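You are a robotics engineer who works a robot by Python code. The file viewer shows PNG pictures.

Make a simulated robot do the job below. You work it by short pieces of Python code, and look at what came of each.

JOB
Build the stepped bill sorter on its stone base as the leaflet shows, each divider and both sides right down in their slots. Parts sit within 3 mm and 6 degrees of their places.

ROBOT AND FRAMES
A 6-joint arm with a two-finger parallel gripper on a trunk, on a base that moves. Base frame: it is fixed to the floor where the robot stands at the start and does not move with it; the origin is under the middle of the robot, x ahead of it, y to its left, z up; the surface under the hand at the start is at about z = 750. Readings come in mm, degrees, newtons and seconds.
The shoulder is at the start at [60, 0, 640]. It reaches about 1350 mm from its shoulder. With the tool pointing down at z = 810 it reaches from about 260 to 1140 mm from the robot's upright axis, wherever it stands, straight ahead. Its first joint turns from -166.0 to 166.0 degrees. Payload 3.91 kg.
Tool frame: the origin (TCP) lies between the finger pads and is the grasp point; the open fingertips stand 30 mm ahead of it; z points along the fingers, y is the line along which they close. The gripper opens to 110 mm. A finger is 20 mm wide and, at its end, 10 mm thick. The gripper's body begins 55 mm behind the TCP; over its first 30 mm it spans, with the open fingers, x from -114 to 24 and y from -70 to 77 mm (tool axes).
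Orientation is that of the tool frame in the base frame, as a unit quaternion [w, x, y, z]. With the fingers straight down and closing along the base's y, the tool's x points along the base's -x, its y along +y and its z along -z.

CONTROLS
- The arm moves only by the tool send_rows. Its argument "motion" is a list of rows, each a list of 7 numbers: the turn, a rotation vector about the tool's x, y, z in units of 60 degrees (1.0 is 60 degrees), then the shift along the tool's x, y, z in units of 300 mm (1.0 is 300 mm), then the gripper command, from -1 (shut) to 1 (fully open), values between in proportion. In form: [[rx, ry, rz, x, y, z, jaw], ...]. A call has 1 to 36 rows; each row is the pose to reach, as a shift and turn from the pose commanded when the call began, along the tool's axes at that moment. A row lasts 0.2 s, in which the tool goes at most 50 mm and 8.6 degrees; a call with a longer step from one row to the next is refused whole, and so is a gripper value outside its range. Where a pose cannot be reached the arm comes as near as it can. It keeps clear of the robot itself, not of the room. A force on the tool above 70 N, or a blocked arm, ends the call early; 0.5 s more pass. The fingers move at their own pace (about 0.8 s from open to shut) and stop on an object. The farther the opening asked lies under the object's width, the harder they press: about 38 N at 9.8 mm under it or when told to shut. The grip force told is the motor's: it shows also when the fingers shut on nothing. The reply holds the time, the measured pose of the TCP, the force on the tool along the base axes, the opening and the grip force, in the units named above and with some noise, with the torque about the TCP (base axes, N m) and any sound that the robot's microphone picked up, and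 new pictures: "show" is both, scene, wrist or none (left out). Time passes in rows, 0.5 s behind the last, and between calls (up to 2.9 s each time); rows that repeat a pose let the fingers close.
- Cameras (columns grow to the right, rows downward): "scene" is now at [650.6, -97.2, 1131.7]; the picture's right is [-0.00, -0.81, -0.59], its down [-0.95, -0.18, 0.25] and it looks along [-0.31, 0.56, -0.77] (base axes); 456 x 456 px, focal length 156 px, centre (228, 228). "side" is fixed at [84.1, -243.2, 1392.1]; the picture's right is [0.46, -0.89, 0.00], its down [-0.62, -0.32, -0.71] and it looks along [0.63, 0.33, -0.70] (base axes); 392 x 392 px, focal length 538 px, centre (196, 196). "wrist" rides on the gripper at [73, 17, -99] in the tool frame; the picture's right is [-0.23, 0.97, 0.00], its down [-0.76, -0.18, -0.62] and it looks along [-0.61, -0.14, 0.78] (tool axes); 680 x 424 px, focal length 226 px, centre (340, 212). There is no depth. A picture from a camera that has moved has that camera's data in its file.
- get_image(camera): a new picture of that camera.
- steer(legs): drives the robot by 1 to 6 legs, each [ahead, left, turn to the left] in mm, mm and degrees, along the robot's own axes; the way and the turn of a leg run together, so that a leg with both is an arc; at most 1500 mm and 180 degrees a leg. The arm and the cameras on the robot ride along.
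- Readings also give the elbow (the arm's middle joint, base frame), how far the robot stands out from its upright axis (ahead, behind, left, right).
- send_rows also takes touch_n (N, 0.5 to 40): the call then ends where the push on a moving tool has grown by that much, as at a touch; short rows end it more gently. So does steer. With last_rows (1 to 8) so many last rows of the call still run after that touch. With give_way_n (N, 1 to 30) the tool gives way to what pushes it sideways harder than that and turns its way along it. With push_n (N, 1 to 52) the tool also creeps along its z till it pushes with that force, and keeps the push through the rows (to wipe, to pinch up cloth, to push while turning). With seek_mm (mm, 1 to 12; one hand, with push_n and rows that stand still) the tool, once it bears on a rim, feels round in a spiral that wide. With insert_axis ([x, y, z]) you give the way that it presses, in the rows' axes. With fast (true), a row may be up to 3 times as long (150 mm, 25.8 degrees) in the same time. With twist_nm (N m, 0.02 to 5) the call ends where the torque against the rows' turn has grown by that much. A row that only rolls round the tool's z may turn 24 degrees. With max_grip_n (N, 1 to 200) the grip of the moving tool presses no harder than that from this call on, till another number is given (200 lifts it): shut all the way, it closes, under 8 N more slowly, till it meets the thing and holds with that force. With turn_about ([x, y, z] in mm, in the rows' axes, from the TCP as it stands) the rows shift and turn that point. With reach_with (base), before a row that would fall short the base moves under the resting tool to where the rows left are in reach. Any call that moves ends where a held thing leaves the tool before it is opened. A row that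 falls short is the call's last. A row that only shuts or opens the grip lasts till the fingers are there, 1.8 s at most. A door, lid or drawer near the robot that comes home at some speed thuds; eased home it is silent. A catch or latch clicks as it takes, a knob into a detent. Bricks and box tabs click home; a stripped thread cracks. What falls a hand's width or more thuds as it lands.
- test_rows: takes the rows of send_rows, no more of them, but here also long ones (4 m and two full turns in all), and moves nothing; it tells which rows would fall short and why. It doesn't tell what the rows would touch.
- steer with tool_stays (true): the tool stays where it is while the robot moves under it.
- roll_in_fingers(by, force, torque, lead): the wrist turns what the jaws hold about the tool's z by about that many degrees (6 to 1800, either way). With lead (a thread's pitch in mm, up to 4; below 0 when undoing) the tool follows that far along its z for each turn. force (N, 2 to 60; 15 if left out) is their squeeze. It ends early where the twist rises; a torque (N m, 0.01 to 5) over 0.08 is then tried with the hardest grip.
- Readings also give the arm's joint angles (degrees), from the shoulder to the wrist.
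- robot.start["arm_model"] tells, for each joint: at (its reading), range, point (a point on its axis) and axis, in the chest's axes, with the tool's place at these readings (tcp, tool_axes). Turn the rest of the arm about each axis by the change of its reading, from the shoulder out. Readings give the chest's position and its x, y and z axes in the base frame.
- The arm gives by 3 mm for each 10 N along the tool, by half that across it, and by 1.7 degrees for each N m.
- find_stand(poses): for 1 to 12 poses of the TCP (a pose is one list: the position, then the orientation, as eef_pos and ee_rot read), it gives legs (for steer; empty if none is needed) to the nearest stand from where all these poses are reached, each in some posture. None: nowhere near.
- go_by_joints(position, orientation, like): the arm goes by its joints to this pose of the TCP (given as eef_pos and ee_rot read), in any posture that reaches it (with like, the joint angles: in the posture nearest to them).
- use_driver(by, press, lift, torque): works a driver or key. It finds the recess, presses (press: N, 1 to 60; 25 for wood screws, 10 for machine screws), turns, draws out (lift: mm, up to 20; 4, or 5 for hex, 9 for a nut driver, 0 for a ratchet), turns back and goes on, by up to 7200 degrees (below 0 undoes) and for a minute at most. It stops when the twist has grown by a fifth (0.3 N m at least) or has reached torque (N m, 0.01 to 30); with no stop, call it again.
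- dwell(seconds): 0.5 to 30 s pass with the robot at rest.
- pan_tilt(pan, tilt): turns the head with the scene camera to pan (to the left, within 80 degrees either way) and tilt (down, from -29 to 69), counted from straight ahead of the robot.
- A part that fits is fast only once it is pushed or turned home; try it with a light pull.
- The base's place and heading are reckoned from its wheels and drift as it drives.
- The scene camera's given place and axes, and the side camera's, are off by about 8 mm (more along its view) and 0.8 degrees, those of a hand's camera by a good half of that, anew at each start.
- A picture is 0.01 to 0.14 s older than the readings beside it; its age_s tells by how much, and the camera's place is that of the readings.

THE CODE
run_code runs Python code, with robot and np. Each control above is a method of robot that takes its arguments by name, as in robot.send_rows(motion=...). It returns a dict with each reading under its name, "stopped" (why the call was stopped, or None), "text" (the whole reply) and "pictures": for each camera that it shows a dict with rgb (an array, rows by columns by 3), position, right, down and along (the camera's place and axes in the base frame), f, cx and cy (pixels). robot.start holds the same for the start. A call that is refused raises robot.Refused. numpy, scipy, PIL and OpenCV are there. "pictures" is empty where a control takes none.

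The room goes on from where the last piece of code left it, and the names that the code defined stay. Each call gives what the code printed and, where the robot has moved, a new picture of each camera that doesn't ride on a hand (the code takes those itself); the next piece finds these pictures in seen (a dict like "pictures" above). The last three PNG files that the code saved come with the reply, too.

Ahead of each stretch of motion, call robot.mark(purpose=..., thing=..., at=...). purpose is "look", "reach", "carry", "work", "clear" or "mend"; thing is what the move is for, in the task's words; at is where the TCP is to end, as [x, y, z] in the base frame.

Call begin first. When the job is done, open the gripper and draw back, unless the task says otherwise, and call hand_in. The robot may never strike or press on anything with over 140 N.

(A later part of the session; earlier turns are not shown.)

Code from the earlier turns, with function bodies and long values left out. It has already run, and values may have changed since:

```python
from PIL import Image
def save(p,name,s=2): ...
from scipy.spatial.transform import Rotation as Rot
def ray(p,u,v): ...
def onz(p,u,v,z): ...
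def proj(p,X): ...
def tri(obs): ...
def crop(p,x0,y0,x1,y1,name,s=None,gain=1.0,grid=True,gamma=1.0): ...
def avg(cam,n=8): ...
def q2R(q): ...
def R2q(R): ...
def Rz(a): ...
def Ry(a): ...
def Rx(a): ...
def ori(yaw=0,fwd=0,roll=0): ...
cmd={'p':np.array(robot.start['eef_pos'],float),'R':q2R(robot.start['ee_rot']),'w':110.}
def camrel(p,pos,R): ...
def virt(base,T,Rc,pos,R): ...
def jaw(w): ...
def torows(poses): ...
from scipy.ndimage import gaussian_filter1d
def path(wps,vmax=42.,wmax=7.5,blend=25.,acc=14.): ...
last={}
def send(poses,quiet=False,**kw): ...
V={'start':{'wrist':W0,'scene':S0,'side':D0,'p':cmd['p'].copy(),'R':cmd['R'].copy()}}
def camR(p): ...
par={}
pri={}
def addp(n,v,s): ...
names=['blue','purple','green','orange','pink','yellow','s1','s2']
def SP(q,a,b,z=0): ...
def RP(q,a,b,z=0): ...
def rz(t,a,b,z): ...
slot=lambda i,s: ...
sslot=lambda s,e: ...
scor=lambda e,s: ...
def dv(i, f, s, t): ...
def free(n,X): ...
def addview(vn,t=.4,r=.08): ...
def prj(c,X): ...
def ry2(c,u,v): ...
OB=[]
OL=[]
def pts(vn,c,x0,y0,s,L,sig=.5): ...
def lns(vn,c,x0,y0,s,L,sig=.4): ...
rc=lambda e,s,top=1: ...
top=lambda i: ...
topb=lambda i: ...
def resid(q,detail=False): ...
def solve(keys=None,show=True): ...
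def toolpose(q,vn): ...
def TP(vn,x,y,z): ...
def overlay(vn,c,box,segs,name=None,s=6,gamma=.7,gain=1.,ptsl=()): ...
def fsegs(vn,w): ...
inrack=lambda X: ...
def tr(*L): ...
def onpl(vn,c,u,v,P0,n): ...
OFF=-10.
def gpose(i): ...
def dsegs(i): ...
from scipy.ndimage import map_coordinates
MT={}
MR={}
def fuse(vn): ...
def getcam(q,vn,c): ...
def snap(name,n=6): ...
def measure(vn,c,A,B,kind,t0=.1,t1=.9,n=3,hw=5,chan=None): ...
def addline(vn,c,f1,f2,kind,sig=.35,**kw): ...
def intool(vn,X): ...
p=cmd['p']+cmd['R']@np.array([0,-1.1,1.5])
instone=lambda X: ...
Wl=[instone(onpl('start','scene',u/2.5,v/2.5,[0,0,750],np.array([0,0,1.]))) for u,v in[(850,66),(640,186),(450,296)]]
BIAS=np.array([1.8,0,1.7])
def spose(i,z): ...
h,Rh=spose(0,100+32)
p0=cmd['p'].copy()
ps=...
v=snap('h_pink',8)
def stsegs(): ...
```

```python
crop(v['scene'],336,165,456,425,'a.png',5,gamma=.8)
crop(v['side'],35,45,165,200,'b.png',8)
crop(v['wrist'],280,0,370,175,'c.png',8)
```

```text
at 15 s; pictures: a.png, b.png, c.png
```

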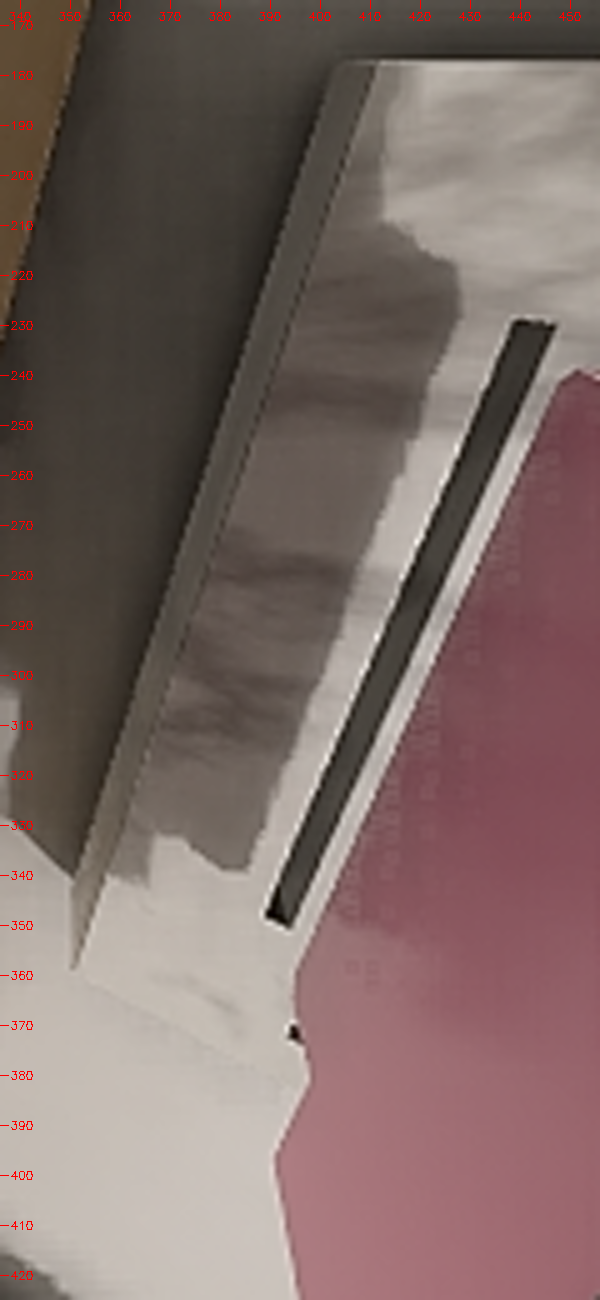

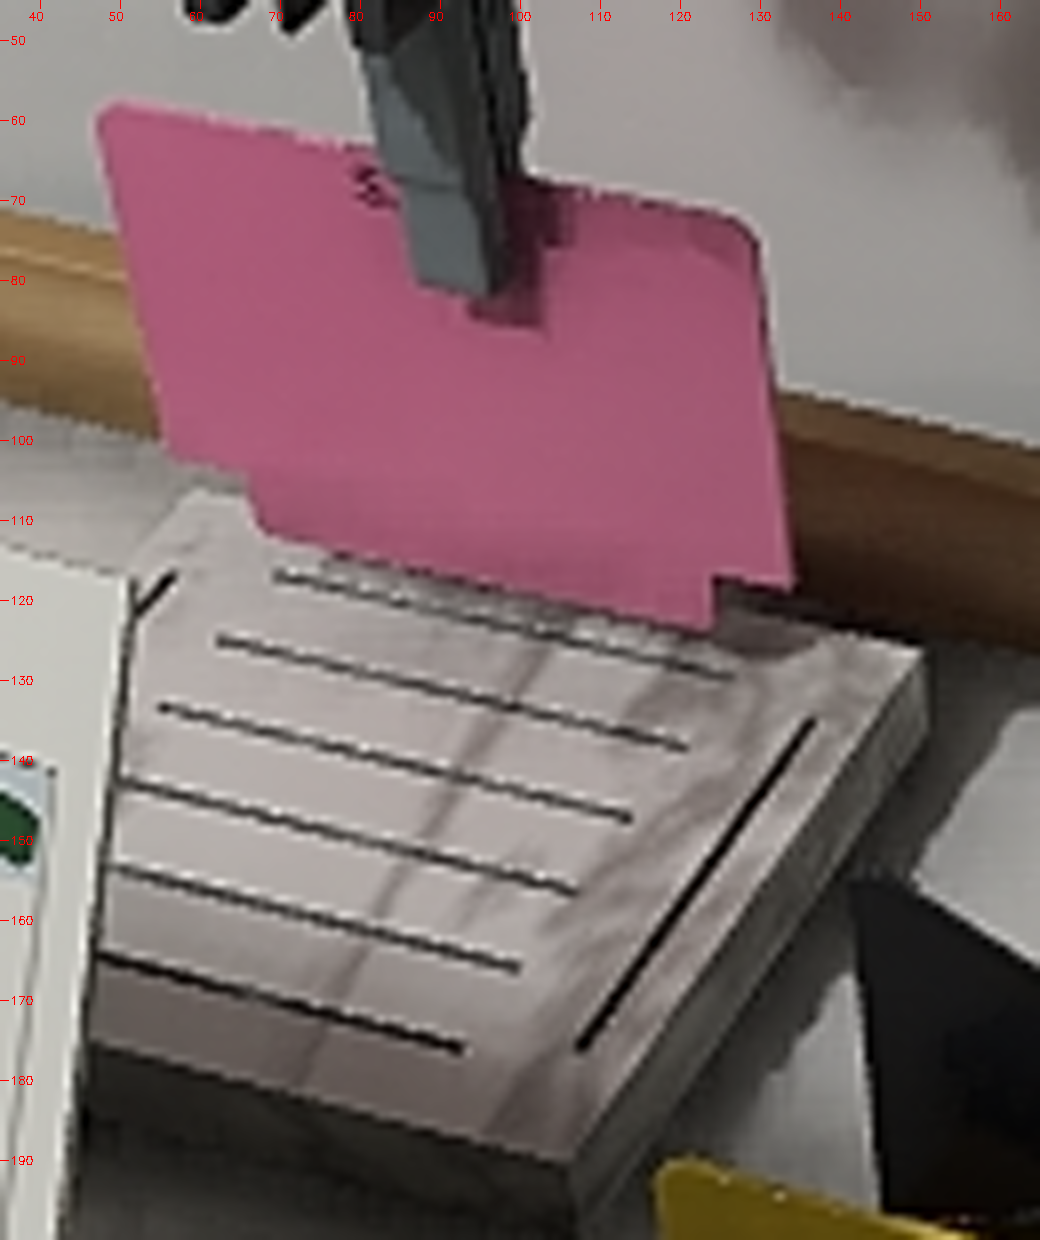

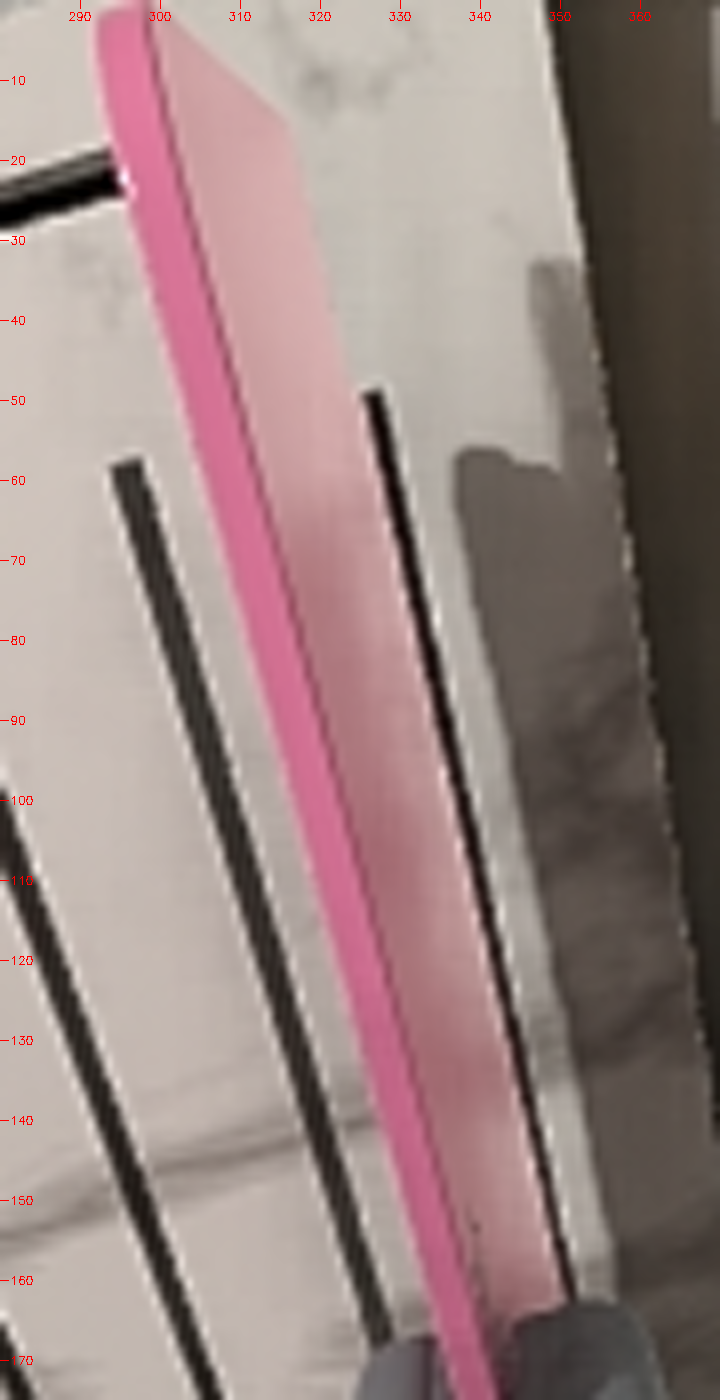

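```python
addp('sw',3.4,1);addp('ssw',3.6,1);addp('tl',59.5,3);addp('td',15,5);pri['th']=(2.8,1)
def addheld(n,x,z,sx=1.,sz=1.):
    addp(n+'_x',x,sx);addp(n+'_y',0,.4);addp(n+'_z',z,sz);addp(n+'_rx',0,.3);addp(n+'_ry',0,.5);addp(n+'_rz',0,.3)
def held_t(q,n,a,f,z):
    R=Rot.from_rotvec(np.radians([q[n+'_rx'],q[n+'_ry'],q[n+'_rz']])).as_matrix()
    return np.array([0,q[n+'_y'],0])+R@np.array([q[n+'_x']+a,f*q['th']/2,q[n+'_z']+z])
def ev(q,e): return eval(e,{},q) if isinstance(e,str) else e
def HP(vn,n,a,f,z):
    a=compile(str(a),'','eval');z=compile(str(z),'','eval')
    def fn(q):
        p,R=toolpose(q,vn); return p+R@held_t(q,n,eval(a,{},q),f,eval(z,{},q))
    return fn
slote=lambda i,s,f:(lambda q:SP(q,(2.5-i)*q['sp']+f*q['sw']/2,s*q['sl']))
sslote=lambda s,e,f:(lambda q:SP(q,q['sc']+e*q['sh'],s*q['so']+f*q['ssw']/2))
addheld('pk',10.2,100);vn='h_pink';H=lambda a,f,z:HP(vn,'pk',a,f,z)
pts(vn,'wrist',130,0,5,[(slot(5,1),280,446),(slot(4,1),409,408),(slot(3,1),544,369),(slot(2,1),683,329),(slot(1,1),828,287),(slote(0,1,1),988,243),(slot(5,-1),586,972),(slot(4,-1),684,950),(slot(3,-1),788,930),(slot(2,-1),893,909),(sslot(1,-1),230,290),(sslot(-1,-1),654,1039),(scor(-1,-1),576,1099),(scor(1,-1),1238,968),(scor(-1,1),16,250)],.35)
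pts(vn,'scene',336,165,5,[(slote(0,-1,1),514,318),(slote(0,-1,-1),558,323),(slote(0,1,1),265,917),(slote(0,1,-1),290,930),(scor(1,-1),378,60),(scor(1,1),73,972),(H('dw',1,0),274,1160),(H('tl',1,0),311,1080)],.5)
pts(vn,'side',35,45,8,[(H('dw',-1,0),166,459),(H('tl',-1,0),245,474),(H('-tl',-1,0),712,576),(H('-dw',-1,0),795,592)],.5)
pts(vn,'wrist',280,0,8,[(H('dw',1,0),289,122)],.4)
lns(vn,'scene',336,165,5,[(H('tl',1,'td'),H('-tl',1,'td'),[(556,390),(300,962)])],1.)
sd=solve(show=False)
for i in range(1,6):
    for f in(1,-1): print(i,f,addline(vn,'wrist',slote(i,1,f),slote(i,-1,f),'edge',hw=1.5,t0=.05,t1=.85,n=2,sig=.2))
print(addline(vn,'wrist',slote(0,1,1),slote(0,-1,1),'edge',hw=1.2,t0=.05,t1=.8,n=2,sig=.3))
for f in(1,-1):
    print('ss',addline(vn,'wrist',sslote(1,-1,f),sslote(1,1,f),'edge',hw=1.8,t0=.05,t1=.8,n=2,sig=.25))
    print('sc',addline(vn,'scene',slote(0,1,f),slote(0,-1,f),'edge',hw=2,t0=.05,t1=.95,n=3,sig=.25))
print('tab sc',addline(vn,'scene',H('tl',1,'td'),H('-tl',1,'td'),'edge',hw=2,n=3,sig=.25))
print('tab side',addline(vn,'side',H('tl',-1,'td'),H('-tl',-1,'td'),'edge',hw=2.5,n=2,chan=[1,-1,0]))
print('top side',addline(vn,'side',H('dw',1,'-h4'),H('-dw',1,'-h4'),'edge',hw=2.5,n=1,t0=.08,t1=.35,chan=[1,-1,0]),addline(vn,'side',H('dw',1,'-h4'),H('-dw',1,'-h4'),'edge',hw=2.5,n=1,t0=.7,t1=.92,chan=[1,-1,0]))
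print('top wr',addline(vn,'wrist',H(75,-1,'-h4'),H(25,-1,'-h4'),'edge',hw=3,n=2,sig=.25),addline(vn,'wrist',H(75,1,'-h4'),H(25,1,'-h4'),'edge',hw=3,n=2,chan=[1,-1,0]))
print('tab wr',addline(vn,'wrist',H(45,1,'td'),H(-45,1,'td'),'edge',hw=1.2,n=2,sig=.3))
sd=solve()
def report(vn,n):
    for a in('tl','-tl'): print(a,'tab bottom in stone frame',instone(HP(vn,n,a,0,'td')(par)))
    print('top',instone(HP(vn,n,0,0,-60)(par)),'tool',toolpose(par,vn)[0],'cmd',V[vn]['cmd']['p'],'fused',V[vn]['p'])
report(vn,'pk');print(2.5*par['sp'])
```

```text
1 1 [(0.1, 143.3), (0.3, 133.4)]
1 -1 [(0.1, 147.6), (0.1, 134.7)]
2 1 [(0.2, 162.2), (0.2, 151.1)]
2 -1 [(0.0, 162.8), (0.0, 152.0)]
3 1 [(0.2, 171.7), (0.2, 158.1)]
3 -1 [(-0.0, 163.4), (0.0, 153.3)]
4 1 [(0.1, 161.9), (0.2, 162.5)]
4 -1 [(-0.1, 131.8), (-0.0, 135.6)]
5 1 [(0.1, 121.7), (0.2, 127.9)]
5 -1 [(-0.2, 79.7), (-0.2, 80.6)]
[(0.3, 160.9), (0.3, 137.1)]
ss [(0.2, 112.4), (0.4, 139.3)]
sc [(-0.1, 172.8), (-0.2, 164.0), (-0.2, 163.2)]
ss [(0.3, 157.6), (0.4, 187.9)]
sc [(0.2, 148.0), (0.3, 142.1), (0.3, 140.3)]
tab sc [(-0.2, 105.6), (-0.2, 119.8), (-0.1, 125.5)]
tab side [(0.3, 21.2), (0.3, 20.4)]
top side [(0.4, 26.9)] [(0.4, 18.1)]
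top wr [(-1.2, 42.7), (-1.1, 32.6)] [(-1.9, 15.4), (-1.7, 12.9)]
tab wr [(-0.1, 154.6), (-0.0, 133.6)]
cost 150.7670416026187 419
wristt0=-2.623±0.31  wristr0=0.264±0.10  wristt1=2.190±0.38  wristr1=-0.201±0.07  wristt2=-7.702±0.67  wristr2=0.120±0.07  wristk=-0.000±0.00  wristf=-0.000±0.00  scenet0=-2.754±0.76  scener0=0.692±0.09  scenet1=-6.083±0.59  scener1=-0.760±0.12  scenet2=-5.495±0.79  scener2=-0.301±0.10  scenek=0.001±0.00  scenef=0.002±0.00  sidet0=-2.101±1.49  sider0=-0.141±0.10  sidet1=3.891±1.30  sider1=-0.014±0.11  sidet2=-0.653±1.82  sider2=0.105±0.09  sidek=0.000±0.00  sidef=0.000±0.00  sx=655.036±0.45  sy=290.598±0.51  sz=774.785±0.66  sa=7.784±0.09  sp=26.968±0.05  sl=60.389±0.13  so=83.321±0.17  sh=60.389±0.27  sc=0.064±0.26  sX=91.780±0.21  sY=96.676±0.23  rx=351.925±0.48  ry=17.965±0.38  rz=771.332±0.65  ra=5.758±0.09  rp=36.096±0.10  dw=79.562±0.18  th=2.521±0.13  rY=73.462±0.25  rX0=-21.483±0.30  rX1=273.327±0.70  tz=749.558±0.87  ew=68.000±10.00  h0=45.489±0.55  h1=34.230±0.49  h2=70.410±0.49  h3=58.658±0.58  h4=93.967±0.45  h5=83.454±0.69  l0=0.443±0.39  l1=-0.116±0.44  l2=0.148±0.21  l3=0.133±0.24  l4=-0.089±0.16  l5=-0.322±0.22  l6=0.000±1.50  l7=-0.000±1.50  LTR_0=457.037±0.78  LTR_1=143.253±0.60  LTR_2=1013.769±0.71  LBR_0=307.692±0.67  LBR_1=129.201±0.64  LBR_2=753.713±1.24  LTL_0=411.000±100.00  LTL_1=540.000±100.00  LTL_2=1017.000±100.00  sw=3.651±0.08  ssw=3.667±0.16  tl=59.793±0.50  td=16.714±0.48  pk_x=9.647±0.49  pk_y=0.264±0.24  pk_z=100.009±0.59  pk_rx=0.371±0.10  pk_ry=0.193±0.23  pk_rz=0.080±0.13
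('start', 'wrist', 'p', 274, 205, array([ 1.7 , -0.32]))
('h_pink', 'wrist', 'p', 245, 220, array([-1.51, -0.62]))
tl tab bottom in stone frame [66.5  61.24 13.58]
-tl tab bottom in stone frame [ 66.96 -58.35  13.65]
top [67.31  1.49 90.33] tool [722.9  291.67 905.12] cmd [722.44 290.52 904.83] fused [722.74 291.62 905.06]
67.42085614340007
at 15 s; pictures: none, as the robot has not moved
```

```python
def adj(dx,dy,dz,dyaw=0): return cmd['p']+rz(par['sa'],dx,dy,dz),Rz(dyaw)@cmd['R']
p,R=adj(.8,-1.45,-11.6,-.22)
send(path([(p,R,0)],acc=6),True)
vn='m_pink';v=snap(vn,8)
def vkeys(vn): return [k for k in par if k.startswith(vn+':')]
def fastsolve(keys,views):
    global OB,OL
    b,l=OB,OL; OB=[o for o in b if o[0] in views];OL=[o for o in l if o[0] in views]
    try:
        sd=solve(keys,show=False); D=resid(par,True); print('n',len(D),'rms px',np.sqrt(np.mean(np.concatenate([d[-1] for d in D])**2)).round(2),[d for d in D if np.abs(d[-1]).max()>.9])
    finally: OB,OL=b,l
    return sd
def dropview(vn):
    OB[:]=[o for o in OB if o[0]!=vn];OL[:]=[o for o in OL if o[0]!=vn]
def locate(vn,free_slots,cur):
    for it in range(2):
        dropview(vn)
        for i in free_slots: addline(vn,'wrist',slot(i,1),slot(i,-1),'dark',hw=7,t0=.05,t1=.7,n=2,sig=.15)
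        a=addline(vn,'wrist',sslot(1,-1),sslot(1,1),'dark',hw=8,t0=.03,t1=max(.1,(4.6-cur)*.222-.2),n=2,sig=.2)
        if it:
            for f in(1,-1): print('sc',addline(vn,'scene',slote(cur,1,f),slote(cur,-1,f),'edge',hw=2,t0=.05,t1=.8,n=3,sig=.25)) if f==1 else None
        fastsolve(vkeys(vn),[vn])
locate(vn,range(1,6),0);report(vn,'pk')
def hsegs(vn,n,h):
    Q=[HP(vn,n,*a)(par) for a in[('dw',1,'-'+h),('dw',1,0),('tl',1,0),('tl',1,'td'),('-tl',1,'td'),('-tl',1,0),('-dw',1,0),('-dw',1,'-'+h)]]
    return [(a,b,(255,255,0)) for a,b in zip(Q,Q[1:]+Q[:1])]
overlay(vn,'wrist',(130,0,410,240),stsegs()+hsegs(vn,'pk','h4'),'a.png',5,gamma=1)
crop(v['scene'],336,165,456,425,'b.png',5,gamma=.8)
```

```text
stop: None | t 16.1 pos [723.1, 289.1, 893.3] err [-0.33 -0.09  0.07] rot err [ 0.06  0.25 -0.07] F [0.0, 0.4, -1.0] M [0.0, -0.02, -0.01] w 1.9 38.0 []
n 12 rms px 0.04 []
sc [(-0.1, 30.2), (-0.2, 23.2), (-0.2, 21.0)]
n 15 rms px 0.07 []
tl tab bottom in stone frame [67.01 60.1   3.45]
-tl tab bottom in stone frame [ 66.39 -59.48   2.71]
top [67.51 -0.17 79.79] tool [723.39 289.79 894.52] cmd [723.43 289.19 893.23] fused [723.41 289.45 894.19]
at 16 s; pictures: scene, side, a.png, b.png
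```

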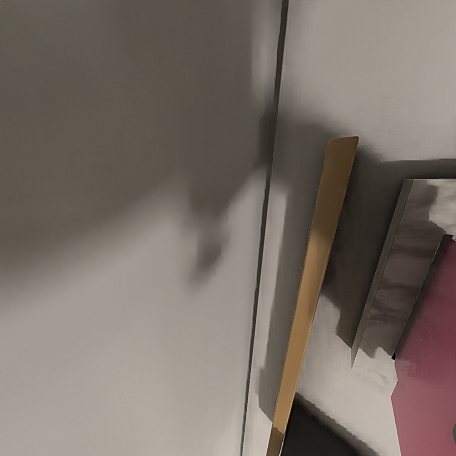

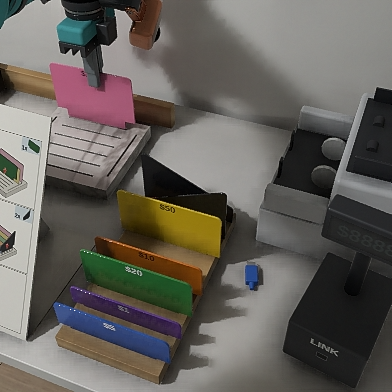

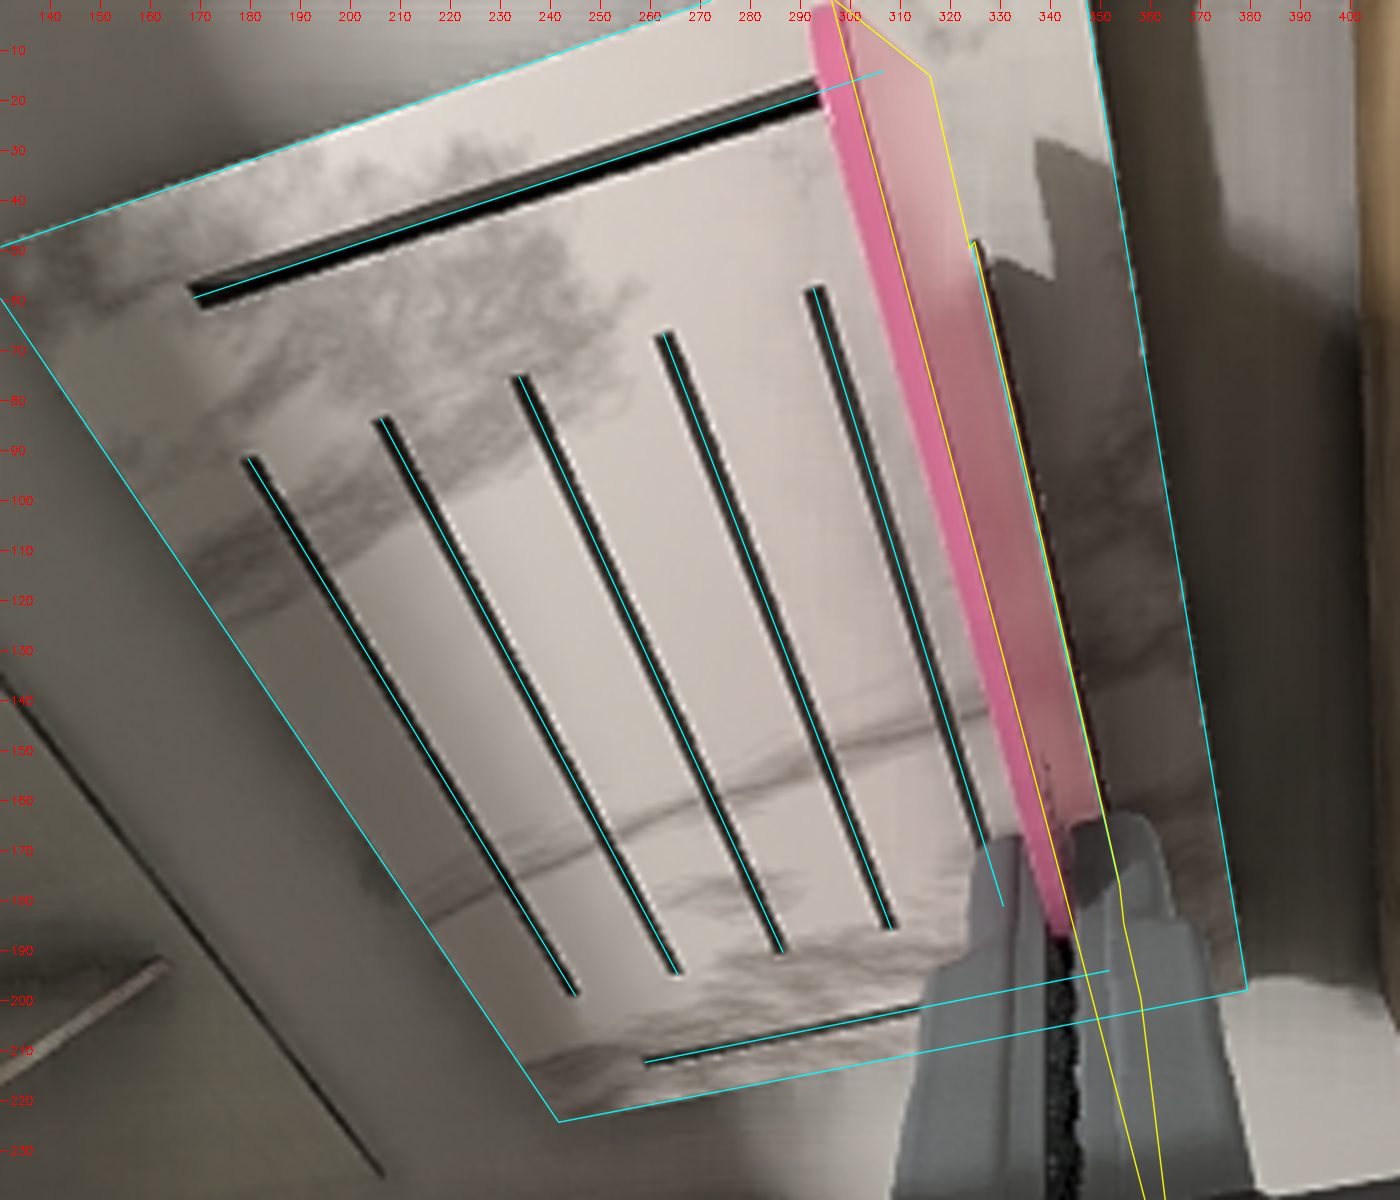

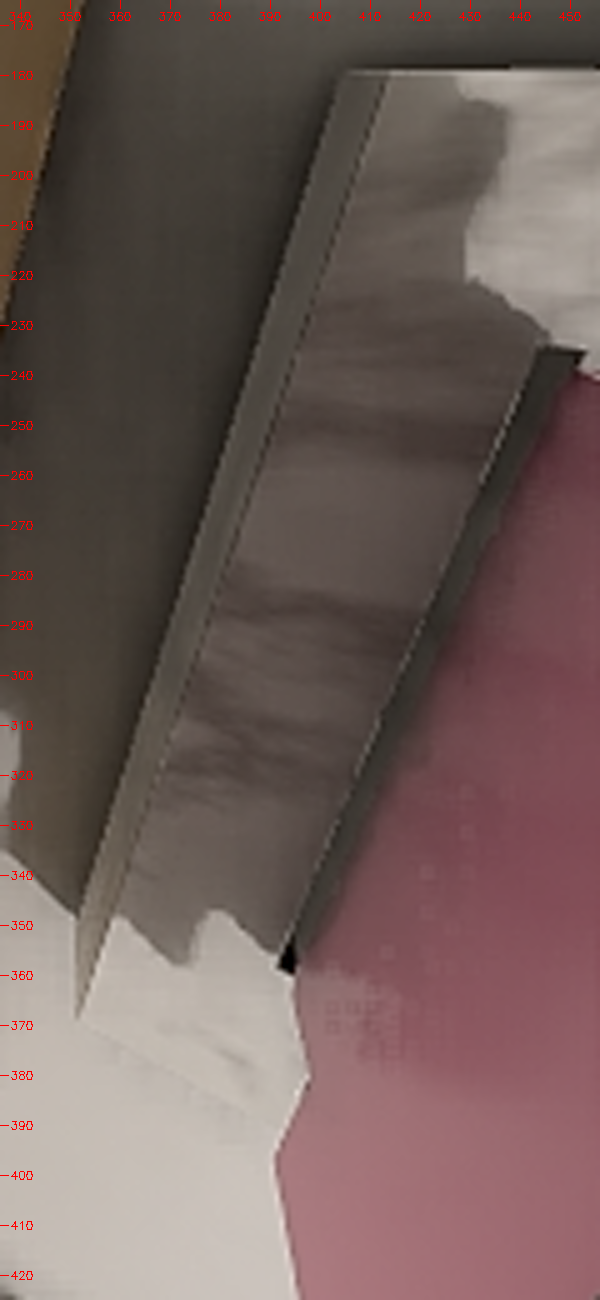

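```python
p,R=adj(.8,-.3,0,.2)
ps=[(p+[0,0,-d],R,0) for d in[1,2.5,4.5,7,11,15,18,20,21.5]]
send(ps,touch_n=5)
vn='i_pink';v=snap(vn,6);locate(vn,range(2,6),0);report(vn,'pk')
overlay(vn,'wrist',(130,0,410,240),stsegs()+hsegs(vn,'pk','h4'),'a.png',4,gamma=1)
crop(v['scene'],336,165,456,425,'b.png',4,gamma=.8)
```

```text
t: 18.7
eef_pos: [724.1, 289.1, 875.0]
ee_rot: [-0.002, 0.658, 0.753, -0.001]
force: [-0.1, 0.7, 0.0]
moment: [0.04, 0.02, 0.02]
grip_width: 1.9
grip_force: 37.9
joint angles: [-23.5, 13.6, 0.0, 94.0, 0.2, 72.3, 105.9]
elbow: [228.5, 74.0, 1204.4]
joints allow a turn about the tool's z of: [60.0, -270.0]
robot x, y, heading: [-1.4, 4.3, 0.1]
stands out: [818.0, 305.0, 390.0, 305.0]
chest position: [62.5, 0.4, 639.5]
chest axes: [[1.0, 0.0, -0.0039], [0.0, 1.0, -0.0013], [0.0039, 0.0013, 1.0]]
head pan, tilt: [36.1, 17.8]
stopped in row 9: the force on the tool changed by as much as was asked; the commanded pose now lies on the row's line, as far along as the tool got
n 10 rms px 0.04 []
sc [(-0.1, 10.8), (-0.3, 4.2), (-0.9, 5.6)]
n 13 rms px 0.16 []
tl tab bottom in stone frame [ 67.37  59.74 -15.45]
-tl tab bottom in stone frame [ 66.91 -59.85 -16.12]
top [67.86 -0.49 60.92] tool [723.75 289.53 875.66] cmd [724.1 289.1 875. ] fused [724.02 289.45 875.62]
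at 19 s; pictures: scene, side, a.png, b.png
```

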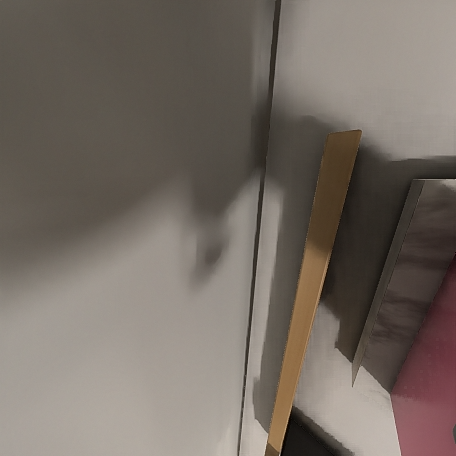

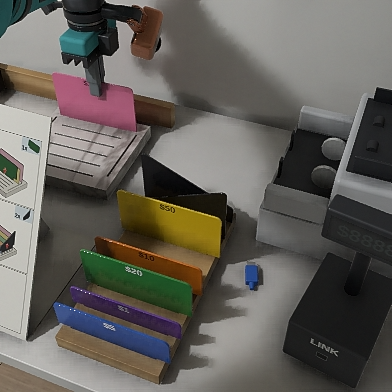

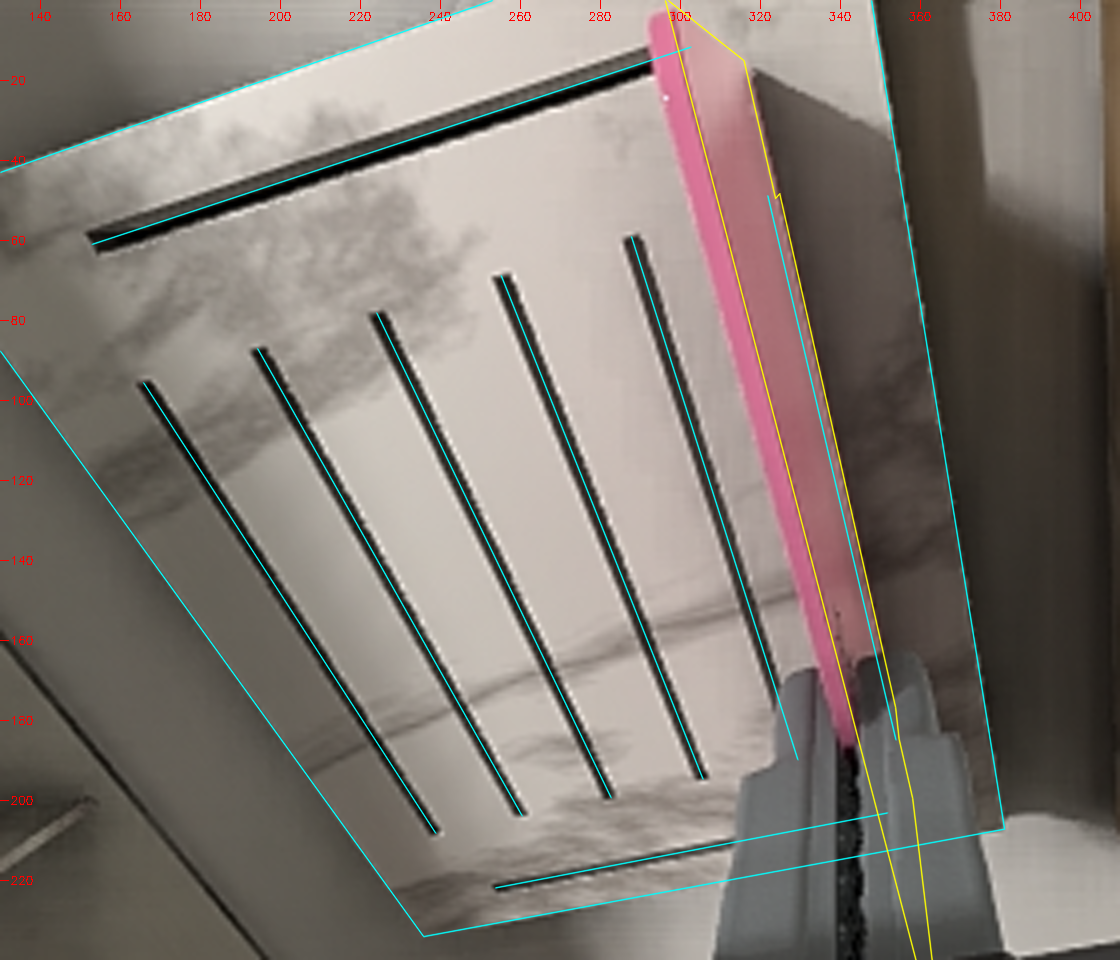

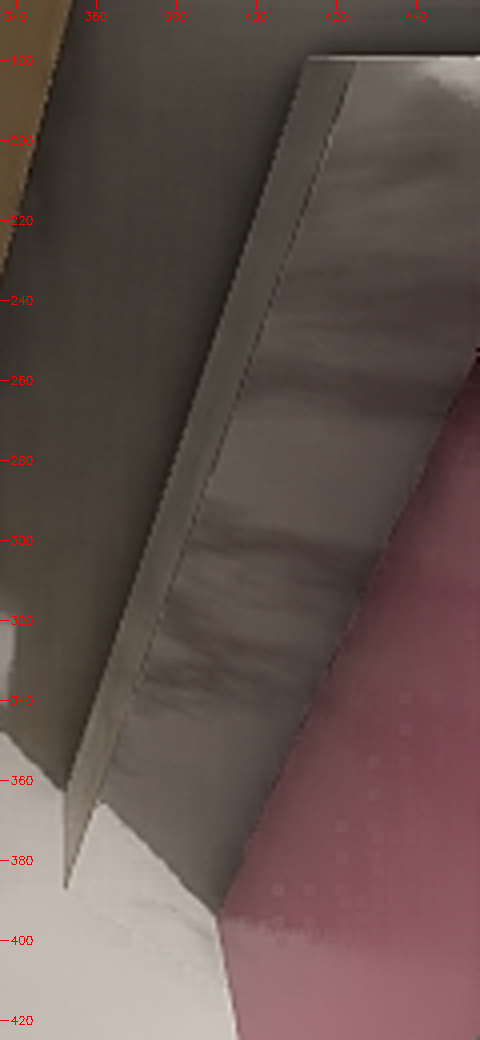

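```python
cmd['R']=R; cmd['p']=np.r_[p[:2],874.7]
dropview('i_pink')
def release(thing,up=50,w=14):
    t=cmd['p']+[0,0,up]
    robot.mark(purpose='clear',thing=thing,at=t.tolist())
    ps=[(cmd['p'],cmd['R'],w)]*2; w0=cmd['w']; cmd['w']=w
    ps+=path([(t,cmd['R'],w)],acc=12)
    return send(ps,True)
def reach(i,thing,zt=940):
    g,Rg=gpose(i); g=g-BIAS
    robot.mark(purpose='reach',thing=thing,at=(g+BIAS).tolist())
    p0=cmd['p']; w=[(np.r_[(p0*.8+g*.2)[:2],zt],cmd['R'],16)]
    if i<5: w=[(np.r_[RP(par,max(inrack(p0)[0]-25,250),inrack(p0)[1]-50)[:2],zt],cmd['R'],16),(np.r_[RP(par,215,OFF)[:2],zt],Rg,20)]
    w+=[(np.r_[g[:2],zt-5],Rg,20),(g,Rg,20)]
    return send(path(w,blend=35,acc=9),True)
def locate_rack(vn,present,cur):
    for it in range(2):
        dropview(vn)
        for i in present:
            if abs(i-cur)<=4:
                m=addline(vn,'wrist',dv(i,0,1,1),dv(i,0,-1,1),'bright',t0=.22,t1=.46 if abs(i-cur)<2 else .7,hw=9,n=2,sig=.4)
                if it: print(names[i],m)
        fastsolve(vkeys(vn),[vn])
    print('in tool',[intool(vn,dv(cur,0,s,t)(par)) for s in(1,-1) for t in(0,1)]); print('bias',toolpose(par,vn)[0]-cmd['p'])
BIAS=np.array([1.7,0,1.6])
release('pink $100 divider')
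v=snap('r_pink',4)
reach(5,'yellow $50 divider')
vn='g_yellow';v=snap(vn,6);locate_rack(vn,[0,1,2,3,5],5)
overlay(vn,'wrist',(100,0,530,280),fsegs(vn,last['grip_width'])+sum([dsegs(i) for i in [0,1,2,3,5]],[]),'a.png',3)
```

```text
stop: None | t 20.6 pos [725.0, 288.0, 924.7] err [ 0.74 -1.    0.  ] rot err [0.14 0.33 0.21] F [0.4, -0.9, -0.8] M [-0.02, 0.0, 0.0] w 14.0 0.1 []
stop: None | t 24.5 pos [531.1, 24.6, 859.3] err [ 0.3  -1.52  1.11] rot err [ 0.01 -0.16  0.08] F [0.1, 0.4, -0.7] M [-0.03, 0.03, 0.0] w 20.0 0.1 []
n 8 rms px 0.31 []
purple [(-0.6, 4.0), (-0.4, 3.4)]
green [(0.2, 3.8), (0.3, 3.2)]
orange [(0.1, 4.0), (0.1, 3.5)]
yellow [(-0.1, 5.9), (-0.2, 5.2)]
n 8 rms px 0.29 []
in tool [array([90.04,  0.93, 88.57]), array([90.  ,  0.52,  5.12]), array([-69.09,   0.7 ,  88.64]), array([-69.12,   0.29,   5.18])]
bias [ 0.89 -0.52  1.75]
at 24 s; pictures: scene, side, a.png
```

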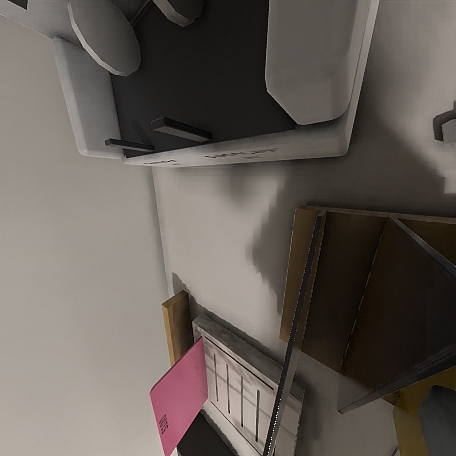

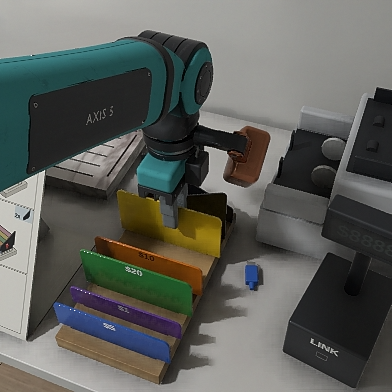

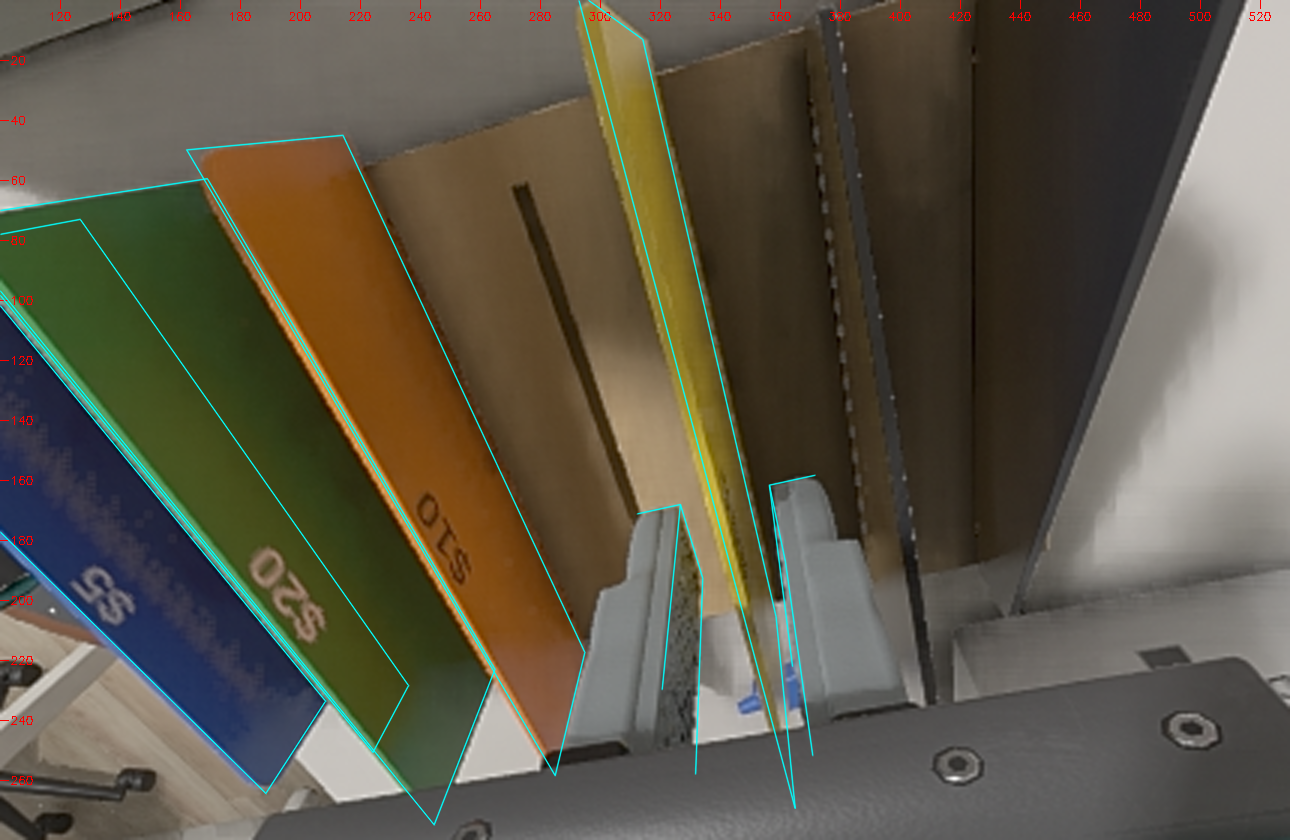

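```python
dropview('g_yellow')
SB=np.array([-0.2,0.2,0.8])
def grip_carry(si,thing,hx,hz,dy=0.,lift=None,via=None):
    p=cmd['p']+cmd['R']@np.array([0,dy,0])
    r=send([(p,cmd['R'],10),(p,cmd['R'],0)],True)
    assert r['stopped'] is None and 1<r['grip_width']<4 and np.linalg.norm(r['force'])<12
    h=SP(par,(2.5-si)*par['sp']+.6,-hx,hz+par['td']+5)-SB; Rh=ori(par['sa']-90)
    p0=cmd['p'].copy(); zt=869+hz+par['td']+30
    robot.mark(purpose='carry',thing=thing,at=SP(par,(2.5-si)*par['sp'],-hx,hz).tolist())
    w=[(p0+[0,0,55],cmd['R'],0)]+(via(zt,Rh) if via else [(np.r_[p0[:2],zt],cmd['R'],0)])
    w+=[(np.r_[RP(par,min(300,inrack(h)[0]-15),170)[:2],zt],Rh,0),(h+[0,0,60],Rh,0),(h,Rh,0)]
    ps=path(w,blend=28,acc=7); print(len(ps))
    return send(ps,True)
grip_carry(1,'yellow $50 divider',10.2,88.6,dy=.2)
vn='h_yellow';v=snap(vn,8)
def newheld(n,hx,hz):
    addheld(n,hx,hz,.7,.7)
    for k,s in[('_y',.15),('_rx',.1),('_rz',.1)]: addp(n+k,par['pk'+k],s)
def fitheld(vn,n,h,cur,free_slots):
    H=lambda a,f,z:HP(vn,n,a,f,z)
    locate(vn,free_slots,cur)
    print('tab wr',addline(vn,'wrist',H(45,1,'td'),H(-30,1,'td'),'edge',hw=1.5,n=2,sig=.3,chan=CH[n]))
    print('end wr',addline(vn,'wrist',H('dw',1,0),H('dw',1,-22),'edge',hw=3,n=1,sig=.3,chan=CH[n]))
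    print('top wr',addline(vn,'wrist',H(70,-1,'-'+h),H(25,-1,'-'+h),'edge',hw=2.5,n=2,sig=.3,chan=CH[n]))
    fastsolve(vkeys(vn)+[k for k in par if k.startswith(n+'_')],[vn])
    print({k:round(float(par[k]),2) for k in par if k.startswith(n+'_')}); report(vn,n); print('target',(2.5-cur)*par['sp'])
    overlay(vn,'wrist',(150,0,450,240),stsegs()+hsegs(vn,n,h),'a.png',4,gamma=1)
    a=overlay(vn,'scene',(326,165,456,456),stsegs()+hsegs(vn,n,h),None,4,gamma=.8);b=overlay(vn,'scene',(326,165,456,456),[],None,4,gamma=.8)
    c=overlay(vn,'wrist',(275,0,375,194),[],None,6,gamma=.9)
    Image.fromarray(np.hstack([a,b,c])).save('b.png')
CH={k:None for k in['ye','gr','or','bl','pu']}
newheld('ye',10.2,88.6);fitheld(vn,'ye','h5',1,range(2,6))
```

```text
stop: None | t 25.5 pos [530.4, 24.5, 858.9] err [-0.6  -1.64  0.71] rot err [ 0.01 -0.16  0.08] F [2.0, 0.2, -0.3] M [0.04, -0.13, -0.01] w 2.4 37.6 []
18
stop: None | t 30.0 pos [697.9, 288.0, 883.3] err [ 0.61  2.15 -1.  ] rot err [ 0.01 -0.16 -0.33] F [0.0, 0.5, -0.8] M [-0.01, 0.04, 0.04] w 2.4 37.7 []
n 10 rms px 0.04 []
sc [(0.9, 0.7), (1.2, 0.3), (-0.3, 0.2)]
n 13 rms px 0.36 [('h_yellow', 'scene', 'l', 420, 324, array([1.04]))]
tab wr [(-0.7, 69.2), (-0.7, 81.4)]
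end wr [(0.5, 90.4)]
top wr [(0.1, 44.0), (-0.0, 43.2)]
n 18 rms px 0.34 [('h_yellow', 'scene', 'l', 420, 324, array([1.04]))]
{'ye_x': 10.2, 'ye_y': 0.33, 'ye_z': 88.53, 'ye_rx': 0.24, 'ye_ry': 0.13, 'ye_rz': 0.06}
tl tab bottom in stone frame [42.05 61.55  3.18]
-tl tab bottom in stone frame [ 41.46 -58.03   2.75]
top [42.01  1.48 79.68] tool [697.57 287.51 882.96] cmd [697.29 285.85 884.3 ] fused [697.24 287.74 883.05]
target 40.45251368604005
at 30 s; pictures: scene, side, a.png, b.png
```

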